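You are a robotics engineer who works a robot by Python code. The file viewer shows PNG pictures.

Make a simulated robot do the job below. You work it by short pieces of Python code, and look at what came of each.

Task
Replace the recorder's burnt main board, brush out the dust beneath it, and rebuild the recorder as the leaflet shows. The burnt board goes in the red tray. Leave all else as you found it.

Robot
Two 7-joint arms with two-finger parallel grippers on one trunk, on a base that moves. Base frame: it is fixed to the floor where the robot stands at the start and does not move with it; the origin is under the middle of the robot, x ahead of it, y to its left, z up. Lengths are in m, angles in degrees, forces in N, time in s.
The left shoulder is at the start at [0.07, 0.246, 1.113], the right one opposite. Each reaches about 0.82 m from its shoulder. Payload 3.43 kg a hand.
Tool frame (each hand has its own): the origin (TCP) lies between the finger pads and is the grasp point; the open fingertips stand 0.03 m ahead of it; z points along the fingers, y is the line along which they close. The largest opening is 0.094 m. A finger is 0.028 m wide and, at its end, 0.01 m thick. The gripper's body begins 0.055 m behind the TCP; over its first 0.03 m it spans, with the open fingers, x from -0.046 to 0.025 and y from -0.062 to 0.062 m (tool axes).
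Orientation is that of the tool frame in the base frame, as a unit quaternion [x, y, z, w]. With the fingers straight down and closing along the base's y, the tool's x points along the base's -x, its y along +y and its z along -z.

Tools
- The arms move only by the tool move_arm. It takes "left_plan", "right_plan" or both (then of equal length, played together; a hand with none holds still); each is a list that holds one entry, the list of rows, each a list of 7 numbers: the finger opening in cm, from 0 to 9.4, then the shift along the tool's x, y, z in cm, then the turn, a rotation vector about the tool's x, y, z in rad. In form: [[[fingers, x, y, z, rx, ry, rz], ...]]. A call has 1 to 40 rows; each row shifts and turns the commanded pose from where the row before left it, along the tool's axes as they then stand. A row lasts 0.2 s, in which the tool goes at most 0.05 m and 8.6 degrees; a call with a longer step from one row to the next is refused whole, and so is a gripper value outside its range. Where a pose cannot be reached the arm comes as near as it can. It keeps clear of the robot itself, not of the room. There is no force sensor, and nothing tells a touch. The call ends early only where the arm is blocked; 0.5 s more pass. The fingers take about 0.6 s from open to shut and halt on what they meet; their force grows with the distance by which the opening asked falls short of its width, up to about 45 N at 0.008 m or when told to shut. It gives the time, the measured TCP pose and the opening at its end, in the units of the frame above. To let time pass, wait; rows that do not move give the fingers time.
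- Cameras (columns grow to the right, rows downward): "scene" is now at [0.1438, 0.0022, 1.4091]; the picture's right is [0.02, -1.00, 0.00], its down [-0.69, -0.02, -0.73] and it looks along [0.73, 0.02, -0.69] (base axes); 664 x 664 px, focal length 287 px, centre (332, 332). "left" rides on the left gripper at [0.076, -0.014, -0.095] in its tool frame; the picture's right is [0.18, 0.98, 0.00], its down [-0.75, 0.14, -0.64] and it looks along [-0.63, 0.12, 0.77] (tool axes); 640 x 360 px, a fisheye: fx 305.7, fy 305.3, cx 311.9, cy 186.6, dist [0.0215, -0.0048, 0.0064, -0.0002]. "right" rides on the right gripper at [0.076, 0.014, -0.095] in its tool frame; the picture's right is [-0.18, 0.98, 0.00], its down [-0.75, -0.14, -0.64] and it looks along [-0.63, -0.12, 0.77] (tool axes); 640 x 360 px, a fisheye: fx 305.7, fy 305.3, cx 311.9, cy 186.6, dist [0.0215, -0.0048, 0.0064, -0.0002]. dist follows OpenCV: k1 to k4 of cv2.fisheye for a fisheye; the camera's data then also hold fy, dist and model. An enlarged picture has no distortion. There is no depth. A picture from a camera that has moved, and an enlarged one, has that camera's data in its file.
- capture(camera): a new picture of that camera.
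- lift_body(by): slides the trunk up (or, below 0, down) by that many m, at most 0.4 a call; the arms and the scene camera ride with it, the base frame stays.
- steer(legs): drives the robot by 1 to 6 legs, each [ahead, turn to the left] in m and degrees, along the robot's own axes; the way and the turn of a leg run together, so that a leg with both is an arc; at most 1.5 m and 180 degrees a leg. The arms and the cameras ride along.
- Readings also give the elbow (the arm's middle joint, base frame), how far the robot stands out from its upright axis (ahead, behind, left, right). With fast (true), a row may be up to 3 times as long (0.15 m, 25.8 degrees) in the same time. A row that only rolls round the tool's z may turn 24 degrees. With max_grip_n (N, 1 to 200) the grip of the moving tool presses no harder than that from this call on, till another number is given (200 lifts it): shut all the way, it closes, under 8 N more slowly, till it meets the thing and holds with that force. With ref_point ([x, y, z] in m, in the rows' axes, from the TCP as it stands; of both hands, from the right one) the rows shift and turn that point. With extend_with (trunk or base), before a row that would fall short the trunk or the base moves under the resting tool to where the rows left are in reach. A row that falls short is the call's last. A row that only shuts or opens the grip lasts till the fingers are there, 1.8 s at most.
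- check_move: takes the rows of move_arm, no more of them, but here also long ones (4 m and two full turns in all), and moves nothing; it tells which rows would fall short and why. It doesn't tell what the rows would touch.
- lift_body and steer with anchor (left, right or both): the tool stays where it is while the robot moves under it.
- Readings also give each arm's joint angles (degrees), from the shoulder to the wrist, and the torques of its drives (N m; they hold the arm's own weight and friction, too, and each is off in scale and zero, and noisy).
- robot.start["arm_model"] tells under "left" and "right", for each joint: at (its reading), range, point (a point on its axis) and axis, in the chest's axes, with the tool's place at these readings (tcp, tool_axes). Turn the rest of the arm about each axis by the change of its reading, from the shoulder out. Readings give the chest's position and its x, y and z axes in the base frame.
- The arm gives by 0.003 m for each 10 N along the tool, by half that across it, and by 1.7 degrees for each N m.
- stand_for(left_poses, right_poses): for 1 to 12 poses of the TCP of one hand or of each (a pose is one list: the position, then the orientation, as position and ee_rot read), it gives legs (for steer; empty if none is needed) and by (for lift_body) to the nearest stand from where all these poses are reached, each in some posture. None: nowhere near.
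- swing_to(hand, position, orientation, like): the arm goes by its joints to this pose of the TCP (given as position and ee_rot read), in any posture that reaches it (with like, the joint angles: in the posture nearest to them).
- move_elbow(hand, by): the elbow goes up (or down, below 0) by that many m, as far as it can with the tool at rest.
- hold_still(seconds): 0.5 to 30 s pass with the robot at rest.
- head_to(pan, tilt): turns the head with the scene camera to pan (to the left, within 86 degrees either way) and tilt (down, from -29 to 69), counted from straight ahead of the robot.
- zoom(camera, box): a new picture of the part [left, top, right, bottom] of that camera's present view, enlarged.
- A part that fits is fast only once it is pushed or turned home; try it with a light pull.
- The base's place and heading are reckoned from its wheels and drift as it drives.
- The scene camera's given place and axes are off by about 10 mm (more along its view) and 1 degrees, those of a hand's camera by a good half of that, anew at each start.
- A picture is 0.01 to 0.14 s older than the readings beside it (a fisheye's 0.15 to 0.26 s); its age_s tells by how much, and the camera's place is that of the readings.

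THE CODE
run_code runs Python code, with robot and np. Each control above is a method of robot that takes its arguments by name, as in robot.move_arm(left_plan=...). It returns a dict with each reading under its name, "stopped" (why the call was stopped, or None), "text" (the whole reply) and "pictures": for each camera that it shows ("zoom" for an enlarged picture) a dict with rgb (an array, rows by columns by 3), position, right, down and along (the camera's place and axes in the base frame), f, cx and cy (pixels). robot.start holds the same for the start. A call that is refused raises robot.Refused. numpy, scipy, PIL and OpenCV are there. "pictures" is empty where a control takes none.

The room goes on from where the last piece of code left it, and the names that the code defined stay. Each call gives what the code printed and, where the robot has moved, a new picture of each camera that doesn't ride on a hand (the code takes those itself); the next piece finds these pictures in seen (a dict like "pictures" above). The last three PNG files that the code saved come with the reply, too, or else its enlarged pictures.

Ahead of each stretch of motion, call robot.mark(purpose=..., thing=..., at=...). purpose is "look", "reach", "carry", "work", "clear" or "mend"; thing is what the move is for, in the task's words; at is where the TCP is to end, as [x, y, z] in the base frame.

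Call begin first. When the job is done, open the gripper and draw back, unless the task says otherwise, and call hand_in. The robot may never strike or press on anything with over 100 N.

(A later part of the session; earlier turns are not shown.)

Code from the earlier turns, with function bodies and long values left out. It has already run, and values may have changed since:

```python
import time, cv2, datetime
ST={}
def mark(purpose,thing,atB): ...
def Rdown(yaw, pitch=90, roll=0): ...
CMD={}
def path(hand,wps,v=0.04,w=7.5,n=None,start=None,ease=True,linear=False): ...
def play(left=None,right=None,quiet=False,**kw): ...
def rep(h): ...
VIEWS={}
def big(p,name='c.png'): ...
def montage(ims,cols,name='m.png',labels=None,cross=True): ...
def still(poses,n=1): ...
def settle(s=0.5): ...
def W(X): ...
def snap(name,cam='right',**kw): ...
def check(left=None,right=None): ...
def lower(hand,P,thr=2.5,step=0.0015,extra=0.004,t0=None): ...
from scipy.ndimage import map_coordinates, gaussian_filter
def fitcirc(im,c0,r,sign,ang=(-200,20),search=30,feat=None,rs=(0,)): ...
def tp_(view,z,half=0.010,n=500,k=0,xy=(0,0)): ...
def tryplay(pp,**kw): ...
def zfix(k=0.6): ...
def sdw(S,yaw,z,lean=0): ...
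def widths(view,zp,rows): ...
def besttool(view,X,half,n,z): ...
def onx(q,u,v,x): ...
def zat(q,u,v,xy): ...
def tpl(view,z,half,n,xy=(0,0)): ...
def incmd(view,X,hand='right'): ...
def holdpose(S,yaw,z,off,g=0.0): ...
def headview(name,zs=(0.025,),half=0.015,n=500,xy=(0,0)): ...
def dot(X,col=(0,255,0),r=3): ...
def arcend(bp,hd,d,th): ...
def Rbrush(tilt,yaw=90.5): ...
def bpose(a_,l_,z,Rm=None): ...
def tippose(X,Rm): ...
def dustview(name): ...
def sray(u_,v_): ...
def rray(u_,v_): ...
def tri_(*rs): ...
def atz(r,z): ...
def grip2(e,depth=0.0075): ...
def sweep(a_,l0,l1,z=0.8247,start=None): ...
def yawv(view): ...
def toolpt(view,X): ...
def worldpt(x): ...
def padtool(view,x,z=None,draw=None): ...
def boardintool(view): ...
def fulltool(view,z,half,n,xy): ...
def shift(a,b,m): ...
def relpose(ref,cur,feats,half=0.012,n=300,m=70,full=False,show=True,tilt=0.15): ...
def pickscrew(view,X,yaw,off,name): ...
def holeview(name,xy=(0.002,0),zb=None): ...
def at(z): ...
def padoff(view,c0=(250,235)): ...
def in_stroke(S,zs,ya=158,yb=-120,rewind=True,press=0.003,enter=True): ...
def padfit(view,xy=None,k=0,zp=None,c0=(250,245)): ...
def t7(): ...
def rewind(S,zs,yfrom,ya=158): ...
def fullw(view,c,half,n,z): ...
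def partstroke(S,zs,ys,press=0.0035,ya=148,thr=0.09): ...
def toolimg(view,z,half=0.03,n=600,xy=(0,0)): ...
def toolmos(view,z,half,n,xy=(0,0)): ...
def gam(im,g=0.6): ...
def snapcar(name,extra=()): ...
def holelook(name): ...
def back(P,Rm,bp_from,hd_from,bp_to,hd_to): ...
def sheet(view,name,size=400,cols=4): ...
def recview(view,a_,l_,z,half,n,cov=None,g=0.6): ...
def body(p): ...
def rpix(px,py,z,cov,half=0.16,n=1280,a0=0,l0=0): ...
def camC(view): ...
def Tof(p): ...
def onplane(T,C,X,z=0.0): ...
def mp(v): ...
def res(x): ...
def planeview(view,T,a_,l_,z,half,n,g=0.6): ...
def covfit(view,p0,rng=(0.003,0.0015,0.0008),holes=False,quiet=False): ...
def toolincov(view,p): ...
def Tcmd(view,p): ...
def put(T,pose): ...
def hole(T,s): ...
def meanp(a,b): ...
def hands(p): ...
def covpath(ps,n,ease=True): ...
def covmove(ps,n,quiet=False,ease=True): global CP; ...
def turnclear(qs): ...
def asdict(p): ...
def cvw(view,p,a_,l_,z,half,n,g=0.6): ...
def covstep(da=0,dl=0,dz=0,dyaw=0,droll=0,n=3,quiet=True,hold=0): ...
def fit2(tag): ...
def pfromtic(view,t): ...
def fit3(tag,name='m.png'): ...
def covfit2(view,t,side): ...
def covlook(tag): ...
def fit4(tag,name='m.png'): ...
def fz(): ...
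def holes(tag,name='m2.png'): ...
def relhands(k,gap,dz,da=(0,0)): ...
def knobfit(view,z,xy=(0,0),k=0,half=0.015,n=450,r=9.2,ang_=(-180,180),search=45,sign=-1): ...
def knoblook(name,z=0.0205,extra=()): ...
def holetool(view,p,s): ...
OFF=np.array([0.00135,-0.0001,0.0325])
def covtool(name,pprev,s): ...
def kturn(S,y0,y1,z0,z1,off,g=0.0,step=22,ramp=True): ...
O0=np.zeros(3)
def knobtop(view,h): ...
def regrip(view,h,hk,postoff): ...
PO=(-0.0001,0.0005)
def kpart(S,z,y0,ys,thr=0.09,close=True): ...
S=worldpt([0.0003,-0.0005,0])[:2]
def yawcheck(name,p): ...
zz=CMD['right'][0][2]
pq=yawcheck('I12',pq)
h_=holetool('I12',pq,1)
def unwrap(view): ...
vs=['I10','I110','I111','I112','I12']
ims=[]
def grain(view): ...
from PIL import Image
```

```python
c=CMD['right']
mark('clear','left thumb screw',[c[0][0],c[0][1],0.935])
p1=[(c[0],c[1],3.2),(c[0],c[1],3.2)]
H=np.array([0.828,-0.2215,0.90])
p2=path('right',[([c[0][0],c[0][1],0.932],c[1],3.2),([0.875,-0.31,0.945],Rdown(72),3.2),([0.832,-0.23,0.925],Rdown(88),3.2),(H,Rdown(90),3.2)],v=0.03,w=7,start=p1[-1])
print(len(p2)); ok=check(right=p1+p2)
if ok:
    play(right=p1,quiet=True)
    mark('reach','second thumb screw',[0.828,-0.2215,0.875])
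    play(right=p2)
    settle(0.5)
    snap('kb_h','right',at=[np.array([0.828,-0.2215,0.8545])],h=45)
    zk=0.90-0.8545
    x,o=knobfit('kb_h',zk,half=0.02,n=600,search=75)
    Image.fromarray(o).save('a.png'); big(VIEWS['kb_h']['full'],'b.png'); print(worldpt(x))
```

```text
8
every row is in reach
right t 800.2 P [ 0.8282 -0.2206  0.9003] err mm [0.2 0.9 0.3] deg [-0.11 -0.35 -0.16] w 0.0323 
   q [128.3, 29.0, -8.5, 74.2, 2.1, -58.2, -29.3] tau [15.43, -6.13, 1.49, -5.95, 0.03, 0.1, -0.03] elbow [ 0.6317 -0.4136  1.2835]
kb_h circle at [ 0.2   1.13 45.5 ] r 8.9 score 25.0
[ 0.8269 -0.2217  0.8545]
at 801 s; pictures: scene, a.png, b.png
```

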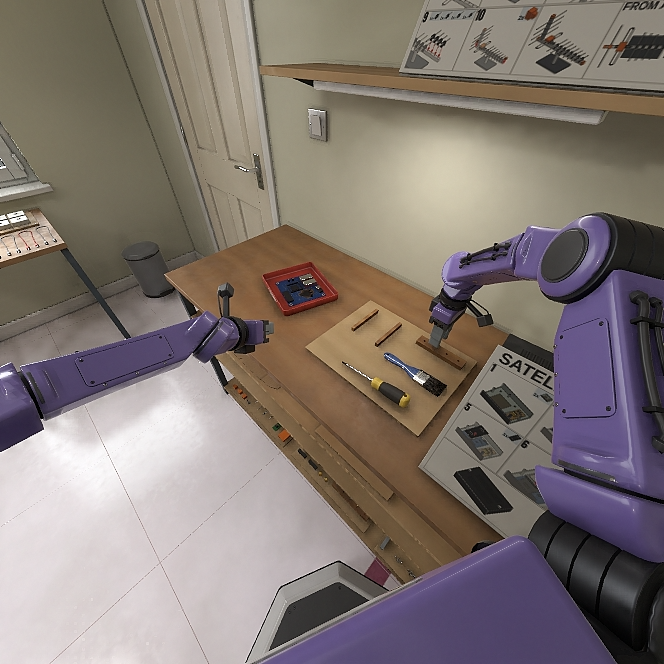

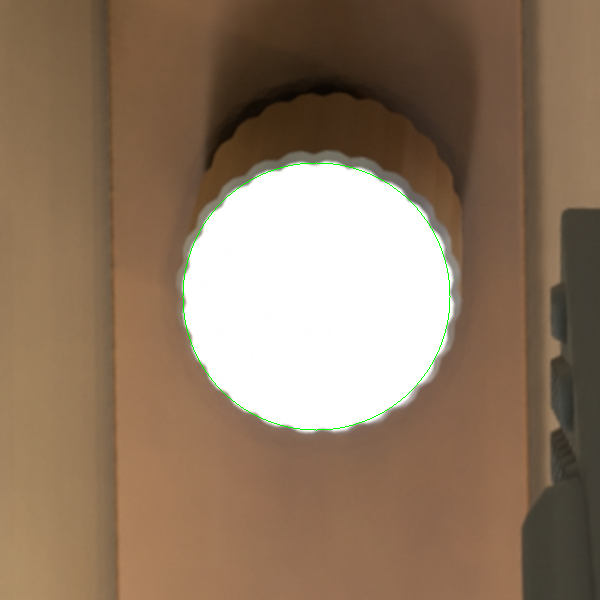

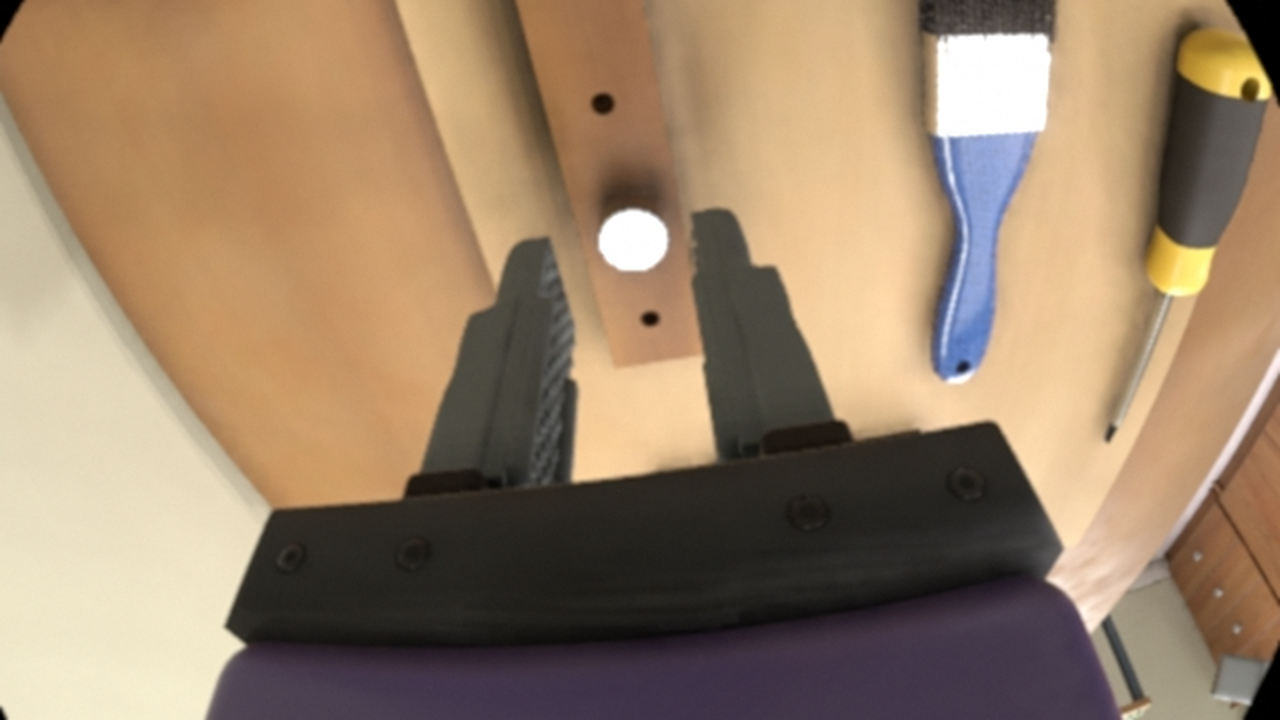

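```python
G=np.array([0.8268,-0.2222,0.875])
play(right=still(path('right',[(G,Rdown(90),2.7)],v=0.012)) if False else path('right',[(G,Rdown(90),2.7)],v=0.012)+[(G,Rdown(90),2.7)])
settle(0.4)
x,o=knoblook('kb_g'); Image.fromarray(o).resize((900,900)).save('a.png'); big(VIEWS['kb_g']['full'],'b.png')
print([k for k in VIEWS if k.startswith('k')])
```

```text
right t 802.3 P [ 0.8265 -0.2204  0.8755] err mm [-0.3  1.8  0.5] deg [-0.09  0.07 -0.07] w 0.0272 
   q [124.6, 29.3, -7.5, 73.2, 1.8, -55.8, -30.1] tau [15.59, -6.48, 1.55, -5.67, 0.07, 0.04, -0.03] elbow [ 0.6361 -0.4053  1.268 ]
Traceback (most recent call last):
  File "code294", line 3, in <module>
    settle(0.4)
    ~~~~~~^^^^^
  File "code33", line 2, in settle
    def settle(s=0.5): upd(robot.hold_still(seconds=s))
                           ~~~~~~~~~~~~~~~~^^^^^^^^^^^
Refused: 0.4 is not a number from 0.5 to 30
at 802 s; pictures: scene
```

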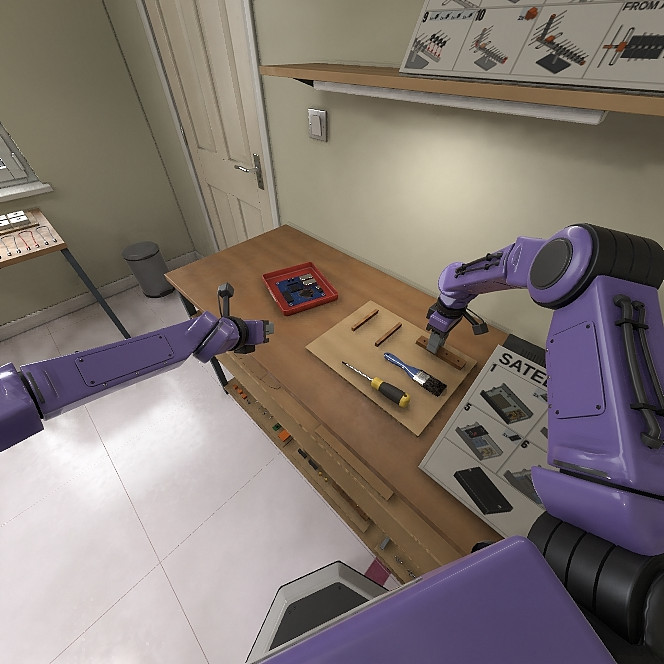

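```python
x,o=knoblook('kb_g'); Image.fromarray(o).resize((900,900)).save('a.png'); big(VIEWS['kb_g']['full'],'b.png')
print([k for k in VIEWS if k.startswith('k')]); print(OFF if 'OFF' in globals() else None, PO)
```

```text
kb_g circle at [ 0.13 -0.93 20.5 ] r 8.9 score 25.0
['k0', 'k1', 'k2', 'k3', 'k4', 'k5', 'k6', 'kb_h', 'kb_g']
[ 0.0014 -0.0001  0.0325] (-0.0001, 0.0005)
at 802 s; pictures: a.png, b.png
```

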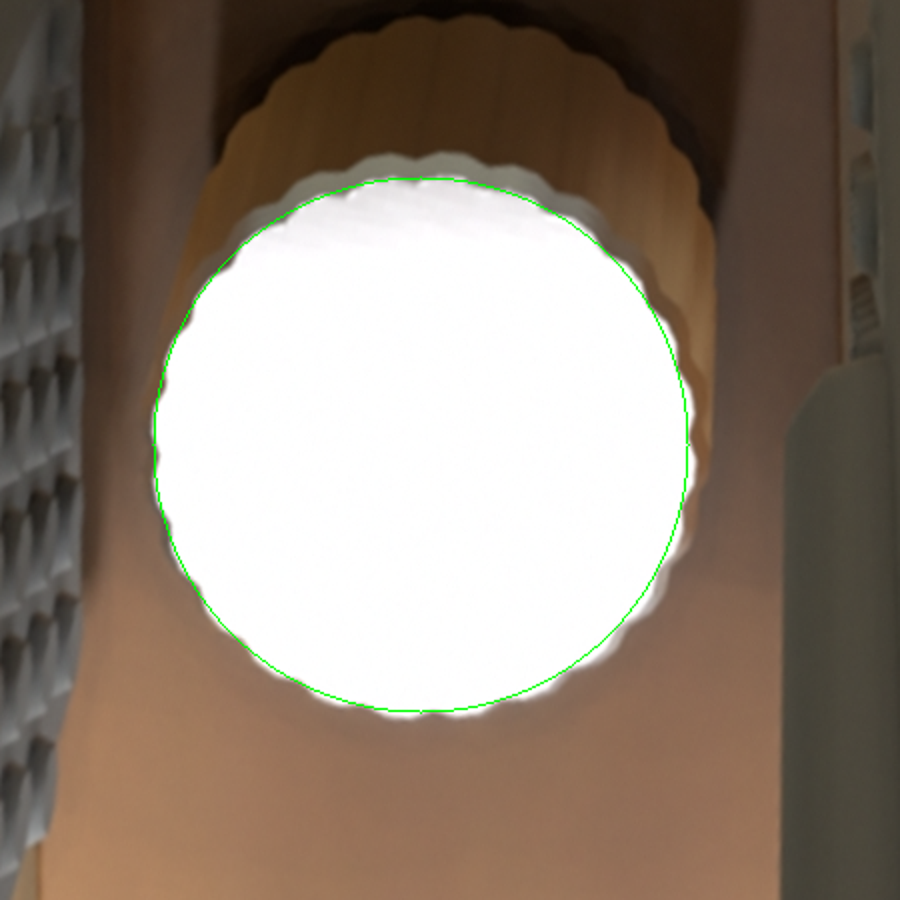

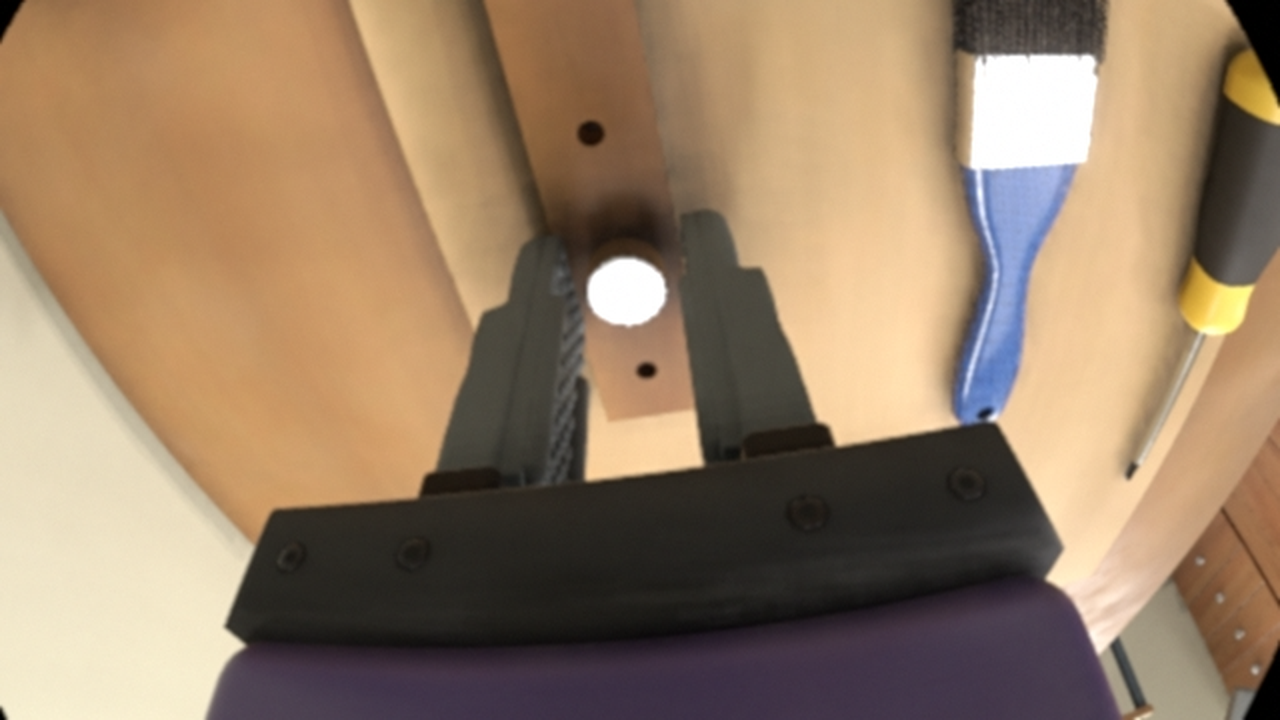

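```python
G2=G+Rdown(90)@np.array([0.0001,-0.0008,0])
play(right=[(G2,Rdown(90),2.2),(G2,Rdown(90),0.0),(G2,Rdown(90),0.0)],max_grip_n=200)
x,o=knoblook('kb_c'); Image.fromarray(o).resize((900,900)).save('a.png'); big(VIEWS['kb_c']['full'],'b.png')
HR=np.array([0.9165,-0.617,0.94])
pc_=path('right',[(G2+[0,0,0.028],Rdown(90),0),([0.835,-0.25,0.935],Rdown(96),0),([0.865,-0.37,0.955],Rdown(120),0),([0.905,-0.56,0.952],Rdown(160),0),(HR,Rdown(172),0)],v=0.035,w=7)
print(len(pc_)); check(right=pc_)
for p_ in pc_: print(np.round(p_[0],4))
```

```text
right t 803.5 P [ 0.8289 -0.2211  0.8753] err mm [1.3 1.2 0.3] deg [ 0.    0.   -0.23] w 0.0172 
   q [124.5, 29.4, -7.4, 72.9, 1.9, -56.0, -30.1] tau [15.2, -5.7, 1.81, -6.2, 0.03, 0.06, -0.03] elbow [ 0.6333 -0.4048  1.2704]
kb_c circle at [ 0.57 -0.18 20.5 ] r 8.6 score 16.6
15
every row is in reach
[ 0.8276 -0.2223  0.8921]
[ 0.8301 -0.2317  0.9216]
[ 0.8371 -0.2582  0.938 ]
[ 0.8447 -0.2874  0.9459]
[ 0.853  -0.3201  0.9516]
[ 0.8611 -0.3533  0.9546]
[ 0.8684 -0.3848  0.955 ]
[ 0.8752 -0.4159  0.9549]
[ 0.8818 -0.4468  0.9546]
[ 0.8882 -0.4778  0.9541]
[ 0.8945 -0.5087  0.9535]
[ 0.9008 -0.5396  0.9527]
[ 0.9072 -0.5706  0.9511]
[ 0.9134 -0.6015  0.9442]
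[ 0.9165 -0.617   0.94  ]
at 804 s; pictures: scene, a.png, b.png
```

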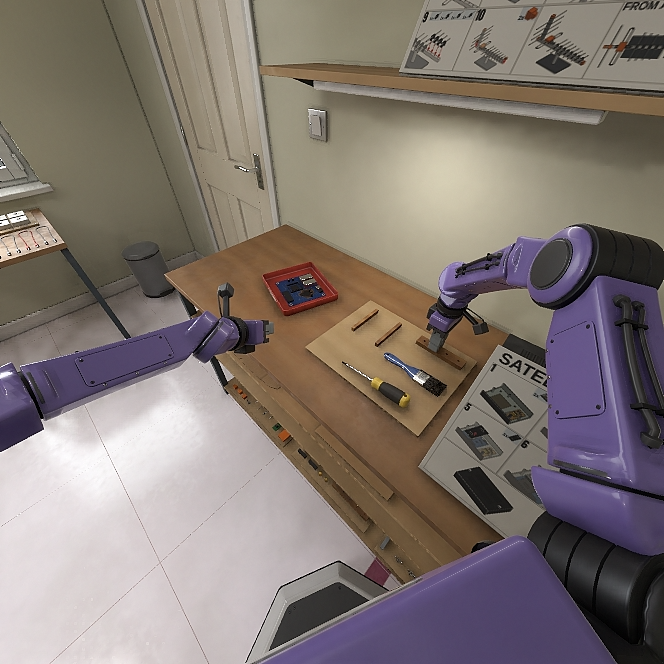

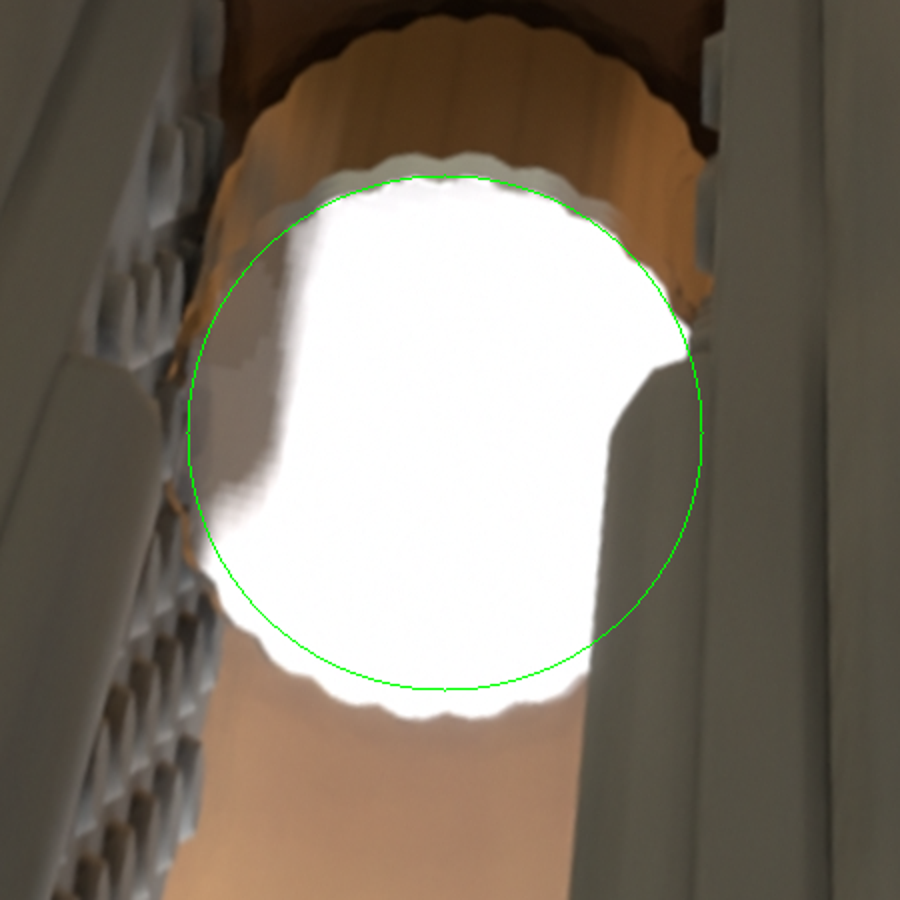

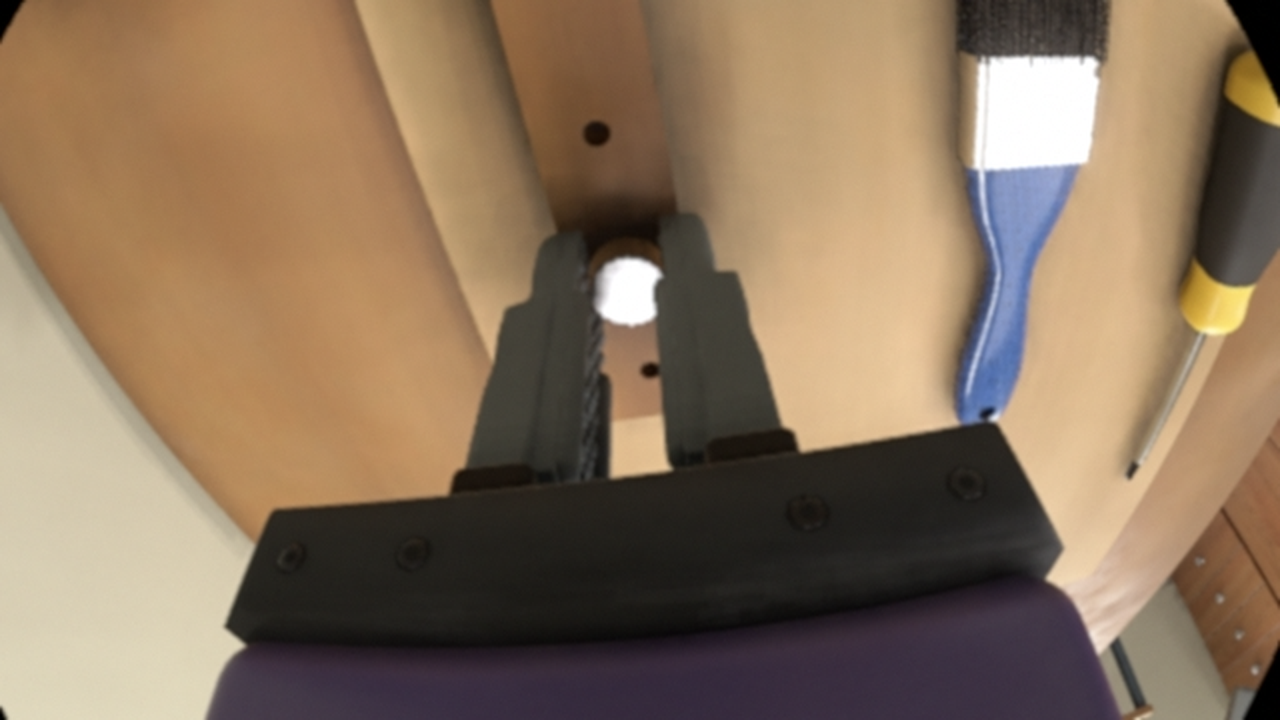

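```python
OFF=np.array([0.0001,-0.0001,0.0325])
l1=[(G2+[0,0,0.004],Rdown(90),0.0),(G2+[0,0,0.014],Rdown(90),0.0)]
pc_=path('right',[(G2+[0,0,0.034],Rdown(90),0),([0.835,-0.25,0.935],Rdown(96),0),([0.865,-0.37,0.955],Rdown(120),0),([0.905,-0.56,0.952],Rdown(160),0),(HR,Rdown(172),0)],v=0.035,w=7,start=l1[-1])
mark('carry','second thumb screw',[0.9165,-0.617,0.9127])
if check(right=l1+pc_):
    play(right=l1+pc_); settle(0.5)
    x,o=knoblook('kb_1',extra=[np.array([0.9165,-0.617,0.877])]); Image.fromarray(o).resize((700,700)).save('a.png'); big(VIEWS['kb_1']['full'],'b.png')
    Image.fromarray(tp_('kb_1',0.063,0.015,750,1)).save('c.png')
```

```text
every row is in reach
right t 807.2 P [ 0.9164 -0.6167  0.9387] err mm [-0.1  0.3 -1.3] deg [ 0.03 -0.34  0.21] w 0.0172 
   q [169.6, 48.2, -64.6, 81.3, 4.7, -59.8, -156.8] tau [3.76, -17.73, 1.78, -6.0, -0.04, 0.13, 0.01] elbow [ 0.6401 -0.6051  1.3171]
kb_1 circle at [ 1.22 -0.17 20.5 ] r 8.6 score 16.7
at 808 s; pictures: scene, a.png, b.png, c.png
```

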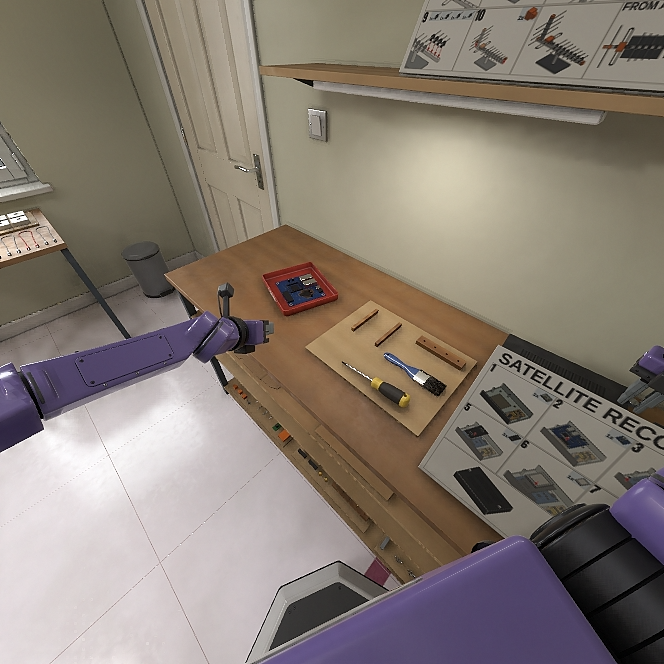

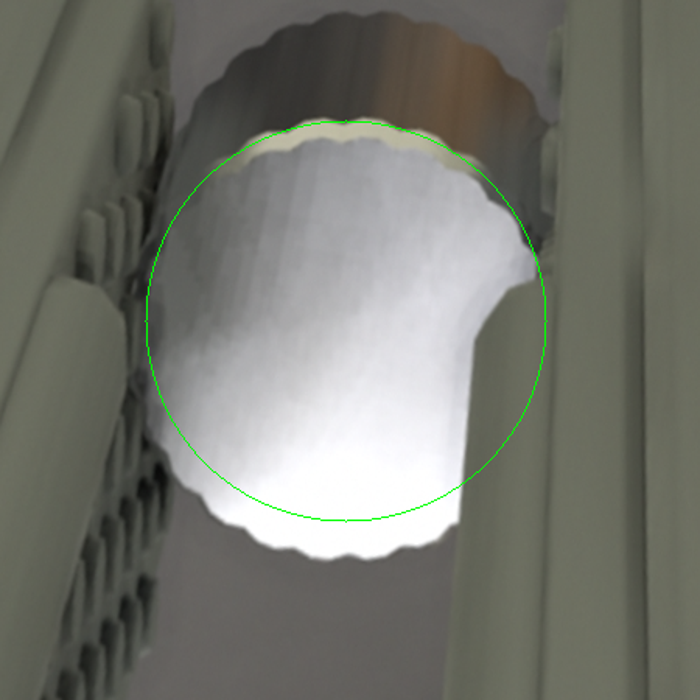

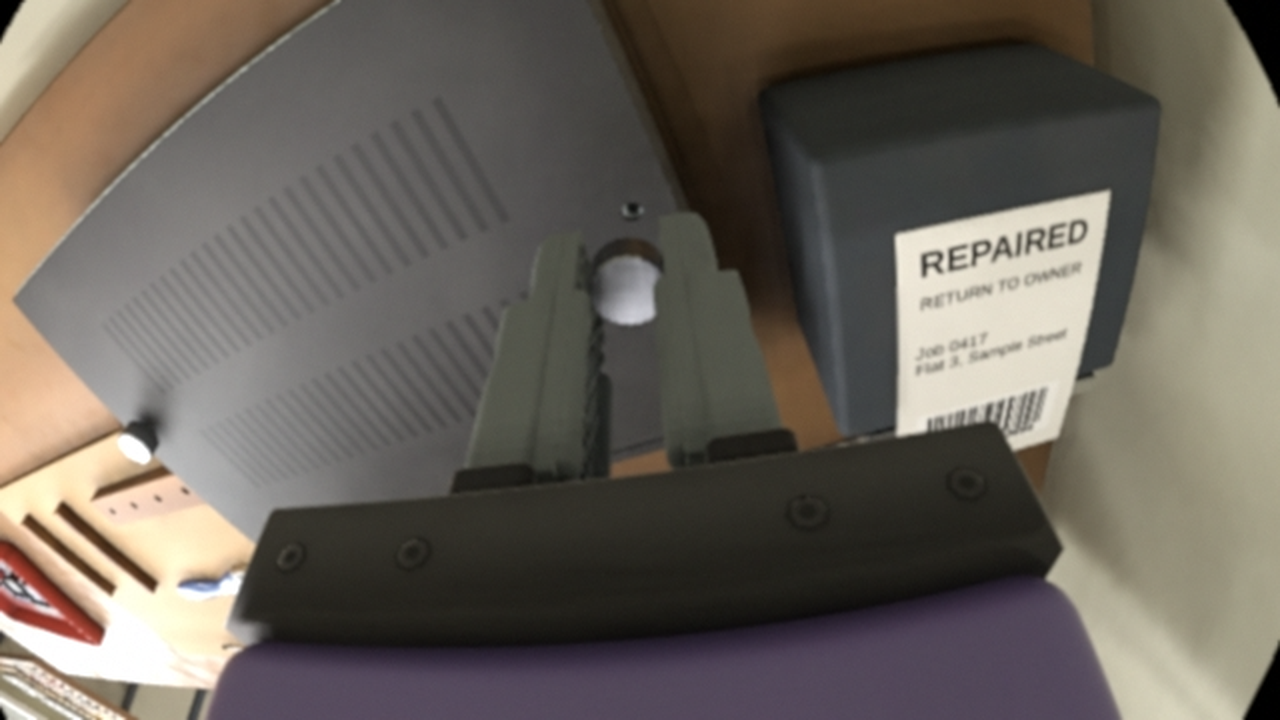

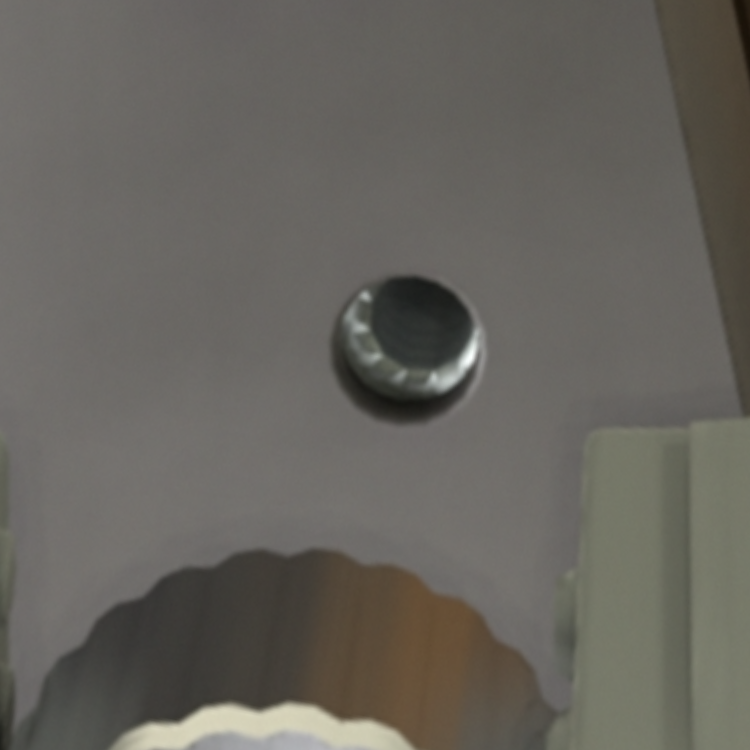

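```python
snap('kb_2','right')
hw=worldpt(np.array([0.00106,0.00138,0.063])); print(hw,pq)
p0=np.array(pq,float); 
Rm,c=Tof(p0); h0=c+Rm@np.array([0,-0.125,0]); p0[:3]+=hw-h0
pr=covfit('kb_2',p0,rng=(0.003,0.002,0.0012,0.0007)); h=holetool('kb_2',pr,-1); print(np.round(h*1000,2), np.round(np.degrees((VIEWS['kb_2']['full']['_pose'][1].T@Tof(pr)[0][:,2])[:2]),2))
im=tp_('kb_1',h[2],0.005,700,1,xy=(h[0],h[1])); o=im.copy(); cv2.circle(o,(350,350),210,(0,255,0),1); cv2.drawMarker(o,(350,350),(0,255,0))
im2=tp_('kb_1',h[2]+0.002,0.005,700,1,xy=(h[0],h[1])); o2=im2.copy(); cv2.circle(o2,(350,350),140,(0,255,0),1); cv2.drawMarker(o2,(350,350),(0,255,0))
Image.fromarray(np.hstack([o,o2])).save('a.png')
```

```text
[ 0.9174 -0.6185  0.877 ] [ 0.908  -0.4918  0.8774  0.197  -0.3308  3.6085]
kb_2 n 288 med res 0.03 pose [ 0.9081 -0.4924  0.8767] [-0.15  0.06  3.96]
[ 1.14  1.24 62.44] [-0.32 -0.01]
at 808 s; pictures: a.png
```

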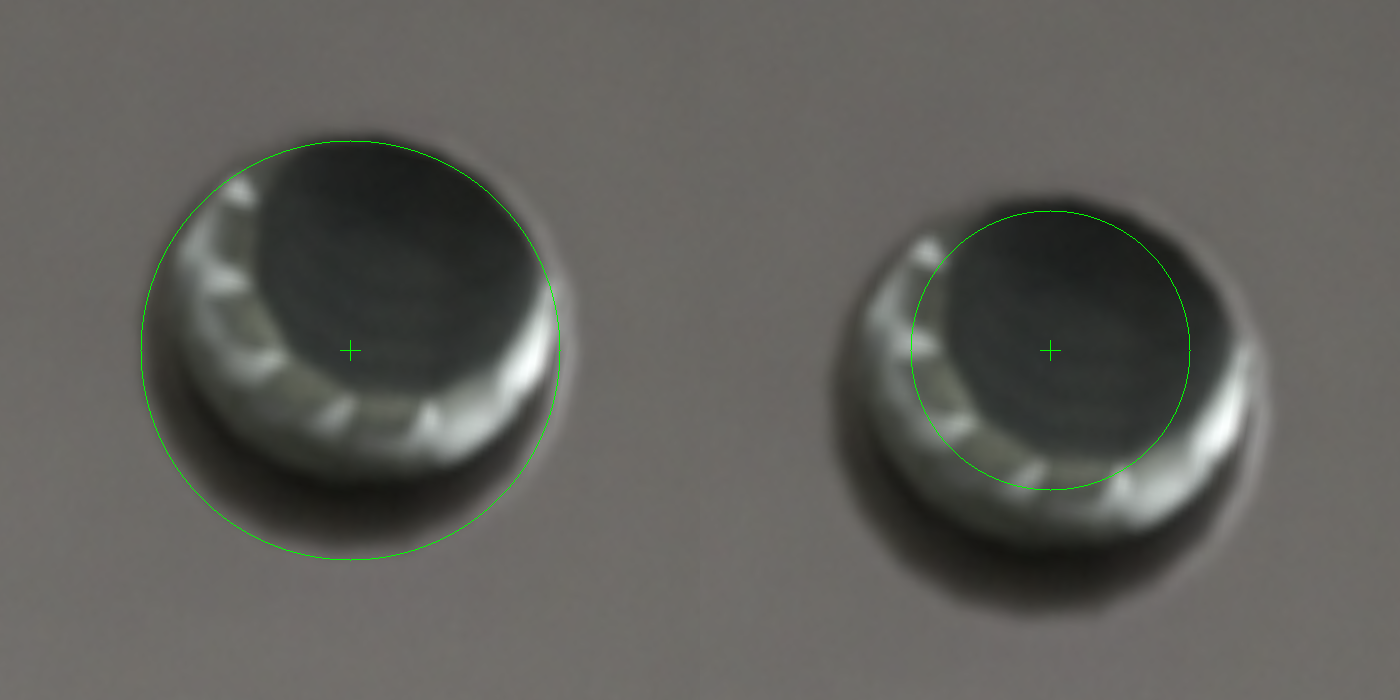

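```python
PO=(0.0001,0.0005)
c=CMD['right']; d=c[1]@np.array([h[0]+PO[0]-OFF[0],h[1]+PO[1]-OFF[1],0]); T=c[0]+d; T[2]=0.9195
play(right=path('right',[(T,c[1],0.0)],v=0.009)+[(T,c[1],0.0)]); settle(0.5)
pr2,h=covtool('kb_3',pr,-1); print('need',np.round((h[:2]+PO-OFF[:2])*1000,2))
big(VIEWS['kb_3']['full'],'b.png')
```

```text
right t 808.8 P [ 0.9171 -0.6174  0.9196] err mm [-0.2  1.6  0.1] deg [ 0.35 -0.09  0.21] w 0.0172 
   q [165.4, 49.8, -64.1, 80.7, 8.0, -56.5, -160.6] tau [3.77, -16.98, 1.32, -6.28, -0.03, 0.14, 0.01] elbow [ 0.6477 -0.5981  1.307 ]
kb_3 n 284 med res 0.027 pose [ 0.9079 -0.4926  0.8775] [-0.1   0.04  3.96]
hole in tool [-0.7  -0.46 42.  ] tilt [-0.05 -0.34]
need [-0.7   0.14]
at 809 s; pictures: scene, b.png
```

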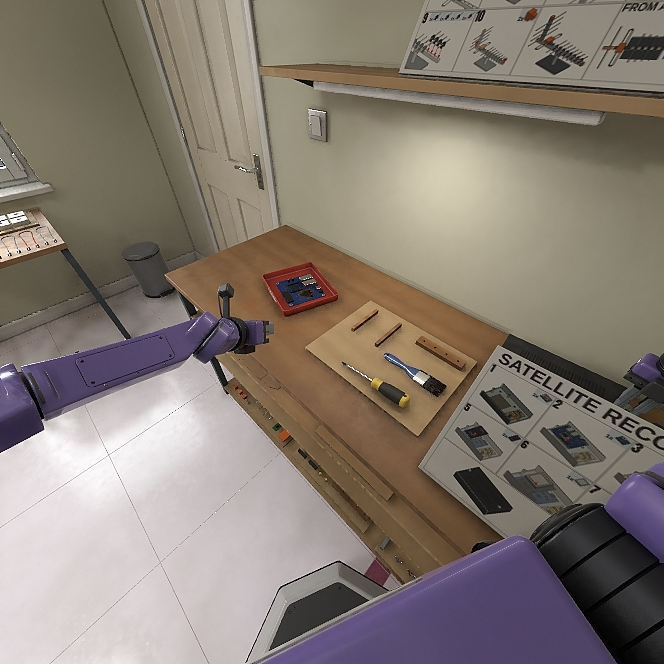

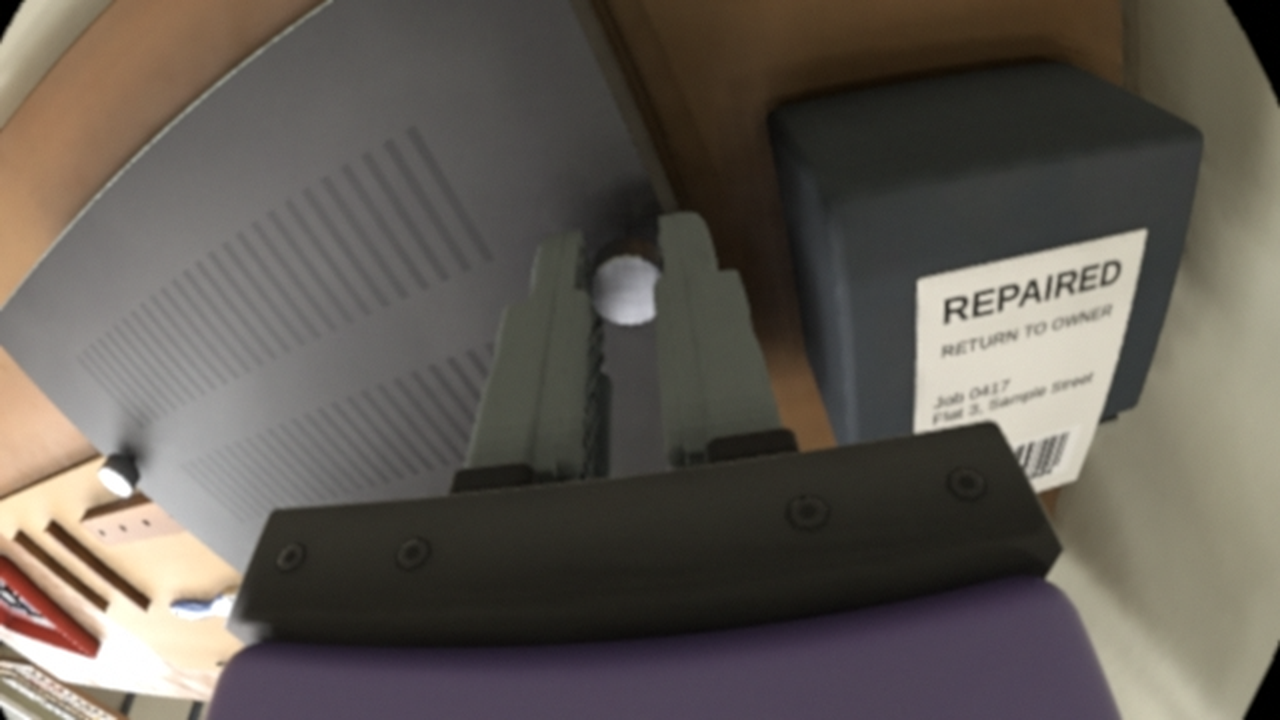

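```python
c=CMD['right']; d=c[1]@np.array([h[0]+PO[0]-OFF[0],h[1]+PO[1]-OFF[1],0]); T=c[0]+d
t0=list(ST['right_joint torques'])
T1=T.copy(); T1[2]=0.918
play(right=[(T1,c[1],0.0)],quiet=True)
T[2]=0.9140
f=lower('right',T,thr=2.5,step=0.0008,extra=0.0024,t0=t0)
rep('right')
pr3,h=covtool('kb_4',pr2,-1); print('need',np.round((h[:2]+PO-OFF[:2])*1000,2))
x,o=knoblook('kb_5'); Image.fromarray(o).resize((700,700)).save('a.png')
```

```text
z cmd 0.914 read 0.9147 F [ 1.1 -0.5 -2.5]
right t 810.5 P [ 0.9183 -0.6184  0.9147] err mm [1.6 0.6 0.7] deg [ 0.24 -0.1   0.21] w 0.0172 
   q [165.2, 50.3, -63.9, 80.8, 7.6, -55.8, -160.7] tau [3.87, -16.53, 1.24, -6.38, -0.01, 0.12, -0.04] elbow [ 0.6511 -0.5983  1.3063]
kb_4 n 280 med res 0.028 pose [ 0.9087 -0.493   0.8768] [-0.11 -0.03  3.99]
hole in tool [ 0.24 -0.62 37.75] tilt [-0.1  -0.31]
need [ 0.24 -0.02]
kb_5 circle at [ 1.17 -0.17 20.5 ] r 8.6 score 17.5
at 811 s; pictures: scene, a.png
```

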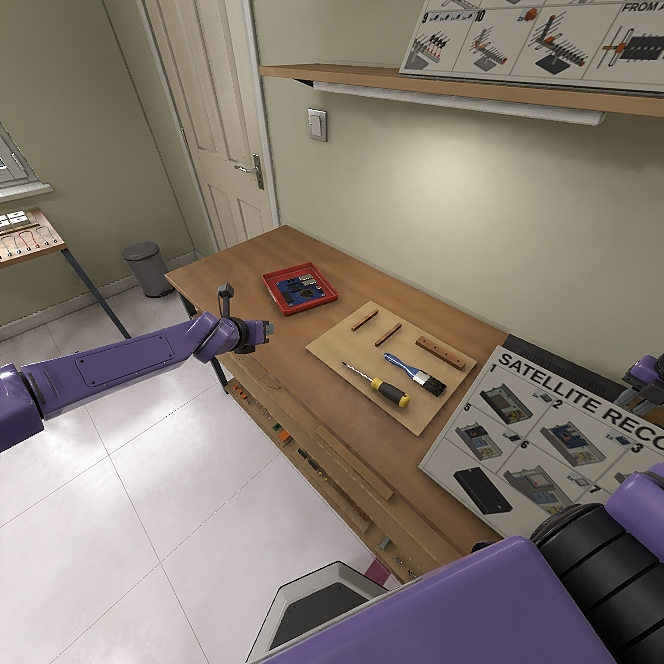

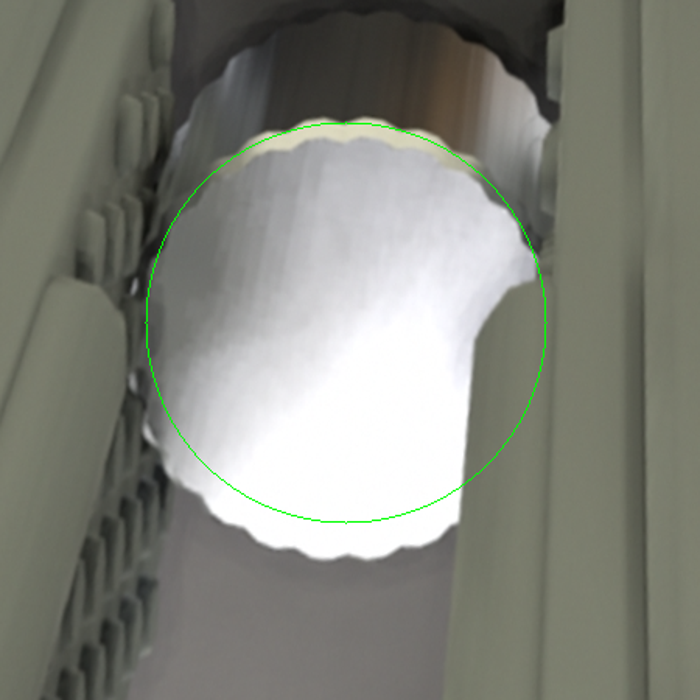

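```python
t0=list(ST['right_joint torques'])
T=CMD['right'][0].copy(); T[2]=0.9124
f=lower('right',T,thr=2.5,step=0.0008,extra=0.0016,t0=t0)
rep('right')
pr4,h=covtool('kb_6',pr3,-1); print('need',np.round((h[:2]+PO-OFF[:2])*1000,2))
x,o=knoblook('kb_7'); Image.fromarray(o).resize((700,700)).save('a.png')
```

```text
z cmd 0.9124 read 0.9115 F [1.4 0.4 1.4]
z cmd 0.9116 read 0.9115 F [0.  0.1 0.8]
z cmd 0.9108 read 0.9115 F [-0.2  0.3 -1.5]
right t 812.0 P [ 0.9169 -0.6182  0.9115] err mm [0.2 0.8 0.7] deg [ 0.24 -0.1   0.21] w 0.0172 
   q [165.0, 50.6, -63.8, 80.6, 7.5, -55.6, -160.7] tau [3.99, -15.99, 0.85, -5.36, 0.09, 0.19, -0.01] elbow [ 0.65   -0.5994  1.3037]
kb_6 n 274 med res 0.028 pose [ 0.9088 -0.4926  0.8772] [-0.12 -0.01  3.99]
hole in tool [ 0.58 -0.71 34.83] tilt [-0.1  -0.27]
need [ 0.58 -0.11]
kb_7 circle at [ 1.18 -0.23 20.5 ] r 8.6 score 16.7
at 812 s; pictures: scene, a.png
```

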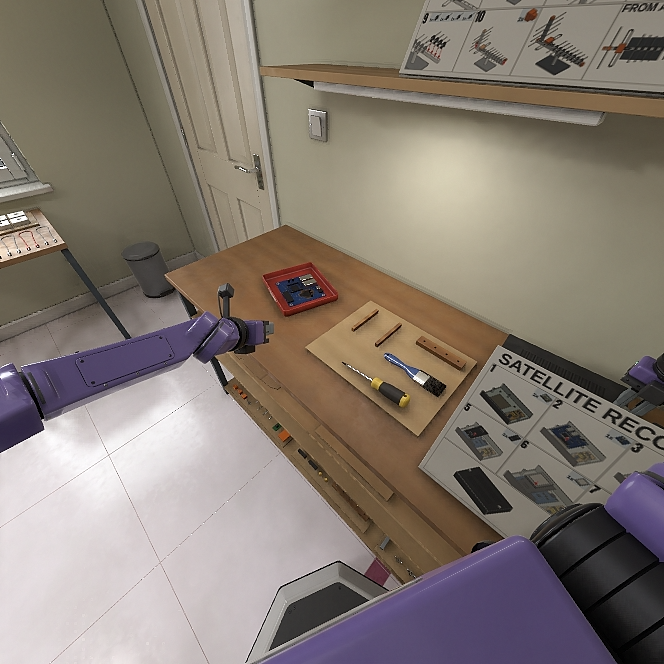

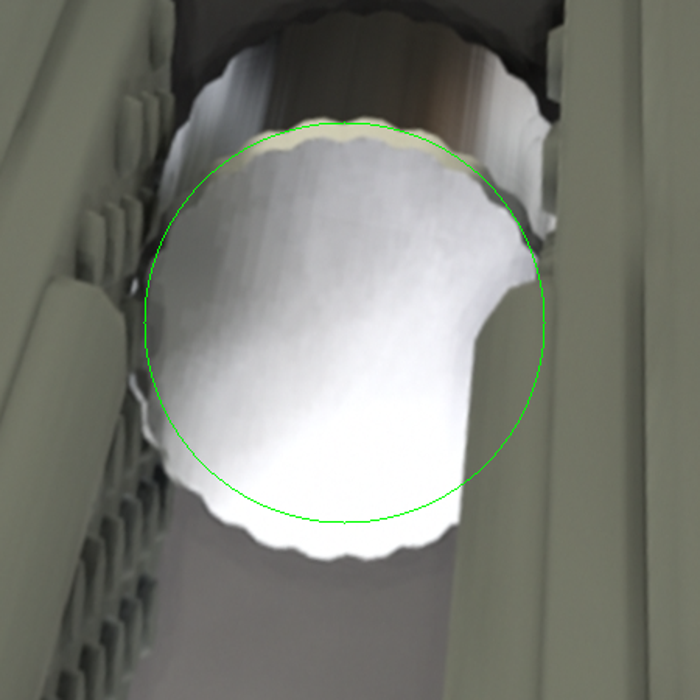

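```python
c=CMD['right']; S=(c[0]+c[1]@np.array([h[0]+PO[0],h[1]+PO[1],0]))[:2]; off=np.array([OFF[0],OFF[1],0])
mark('work','right thumb screw',[S[0],S[1],0.9097])
p=kturn(S,172,-172,0.9104,0.9097,off,step=22)
print(S,len(p))
if check(right=p):
    play(right=p); print(t7()); settle(0.5)
    pr5,h=covtool('kb_8',pr4,-1); print('need',np.round((h[:2]+np.array(PO)-OFF[:2])*1000,2))
    x,o=knoblook('kb_9'); Image.fromarray(o).resize((700,700)).save('a.png'); big(VIEWS['kb_9']['full'],'b.png')
```

```text
[ 0.9174 -0.6189] 17
every row is in reach
right t 815.9 P [ 0.9164 -0.6181  0.9112] err mm [-0.9  0.9  1.5] deg [-0.05  0.22  0.21] w 0.0172 
   q [118.7, 35.3, -71.3, 81.0, 77.6, -72.2, 153.5] tau [7.54, -9.1, -4.43, -3.85, 0.52, 0.01, 0.03] elbow [ 0.6642 -0.4489  1.2489]
(0.03, 0.21, np.float64(1.5))
kb_8 n 302 med res 0.03 pose [ 0.9083 -0.4933  0.8768] [-0.15 -0.06  4.1 ]
hole in tool [ 0.69 -0.84 34.12] tilt [0.15 0.06]
need [ 0.69 -0.24]
kb_9 circle at [ 1.2 -0.2 20.5] r 8.6 score 17.0
at 816 s; pictures: scene, a.png, b.png
```

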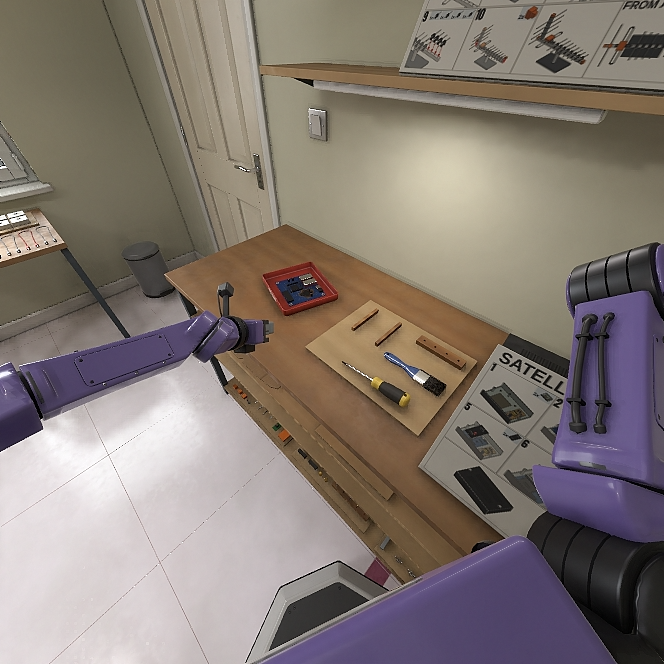

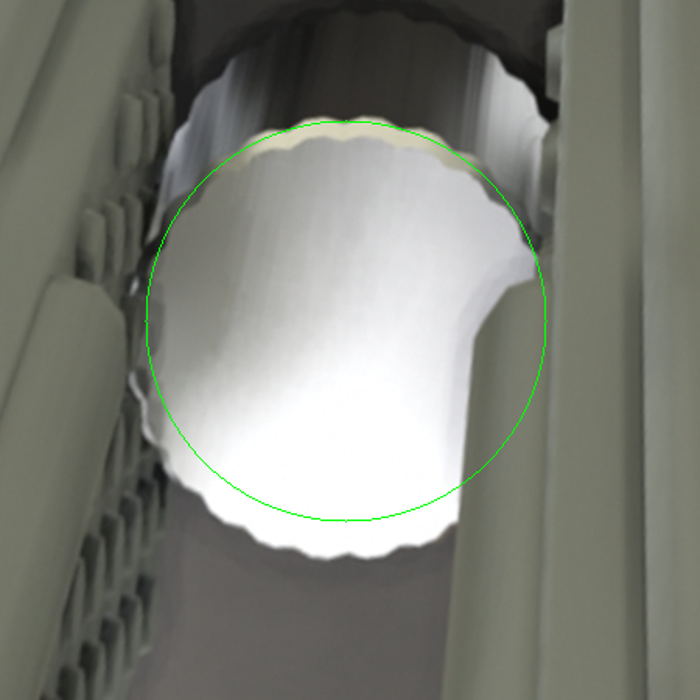

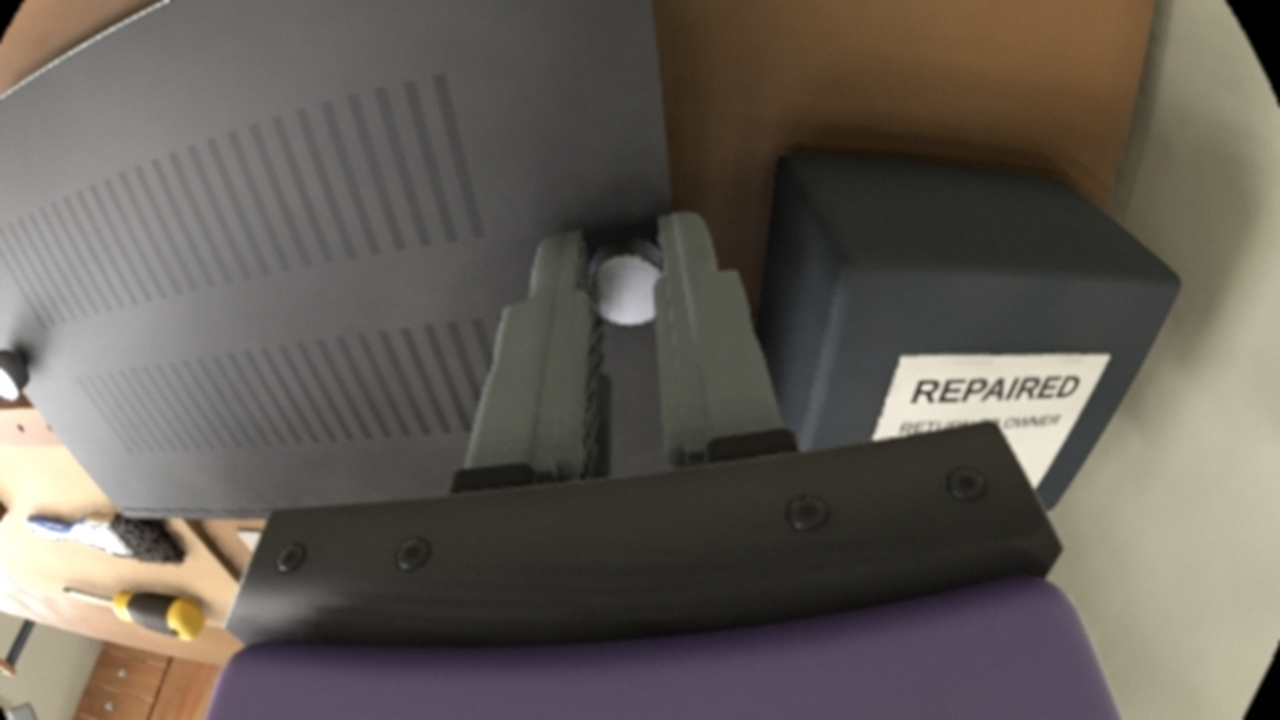

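```python
zr=0.9113
p=[holdpose(S,-172,0.9105,off,2.7),holdpose(S,-172,zr,O0,2.7)]+kturn(S,-172,172,zr,zr,O0,g=2.7,step=23.6)
if check(right=p):
    play(right=p); settle(0.5)
    pr6,h=covtool('kb_10',pr5,-1)
    x,o=knoblook('kb_11',z=h[2]-0.0148); Image.fromarray(o).resize((700,700)).save('a.png'); print('post in tool',np.round((h[:2]+np.array(PO))*1000,2))
```

```text
every row is in reach
right t 820.8 P [ 0.9185 -0.6178  0.9106] err mm [ 1.1  1.1 -0.7] deg [0.11 0.01 0.1 ] w 0.0269 
   q [162.5, 49.9, -63.5, 80.4, 10.6, -55.7, -162.5] tau [4.07, -16.57, 0.96, -6.38, -0.04, 0.13, -0.01] elbow [ 0.6483 -0.5907  1.3059]
kb_10 n 268 med res 0.028 pose [ 0.9084 -0.493   0.8773] [-0.02 -0.12  4.07]
hole in tool [-0.54 -0.07 34.14] tilt [-0.16 -0.12]
kb_11 circle at [-0.28  0.6  19.34] r 8.9 score 23.4
post in tool [-0.44  0.43]
at 821 s; pictures: scene, a.png
```

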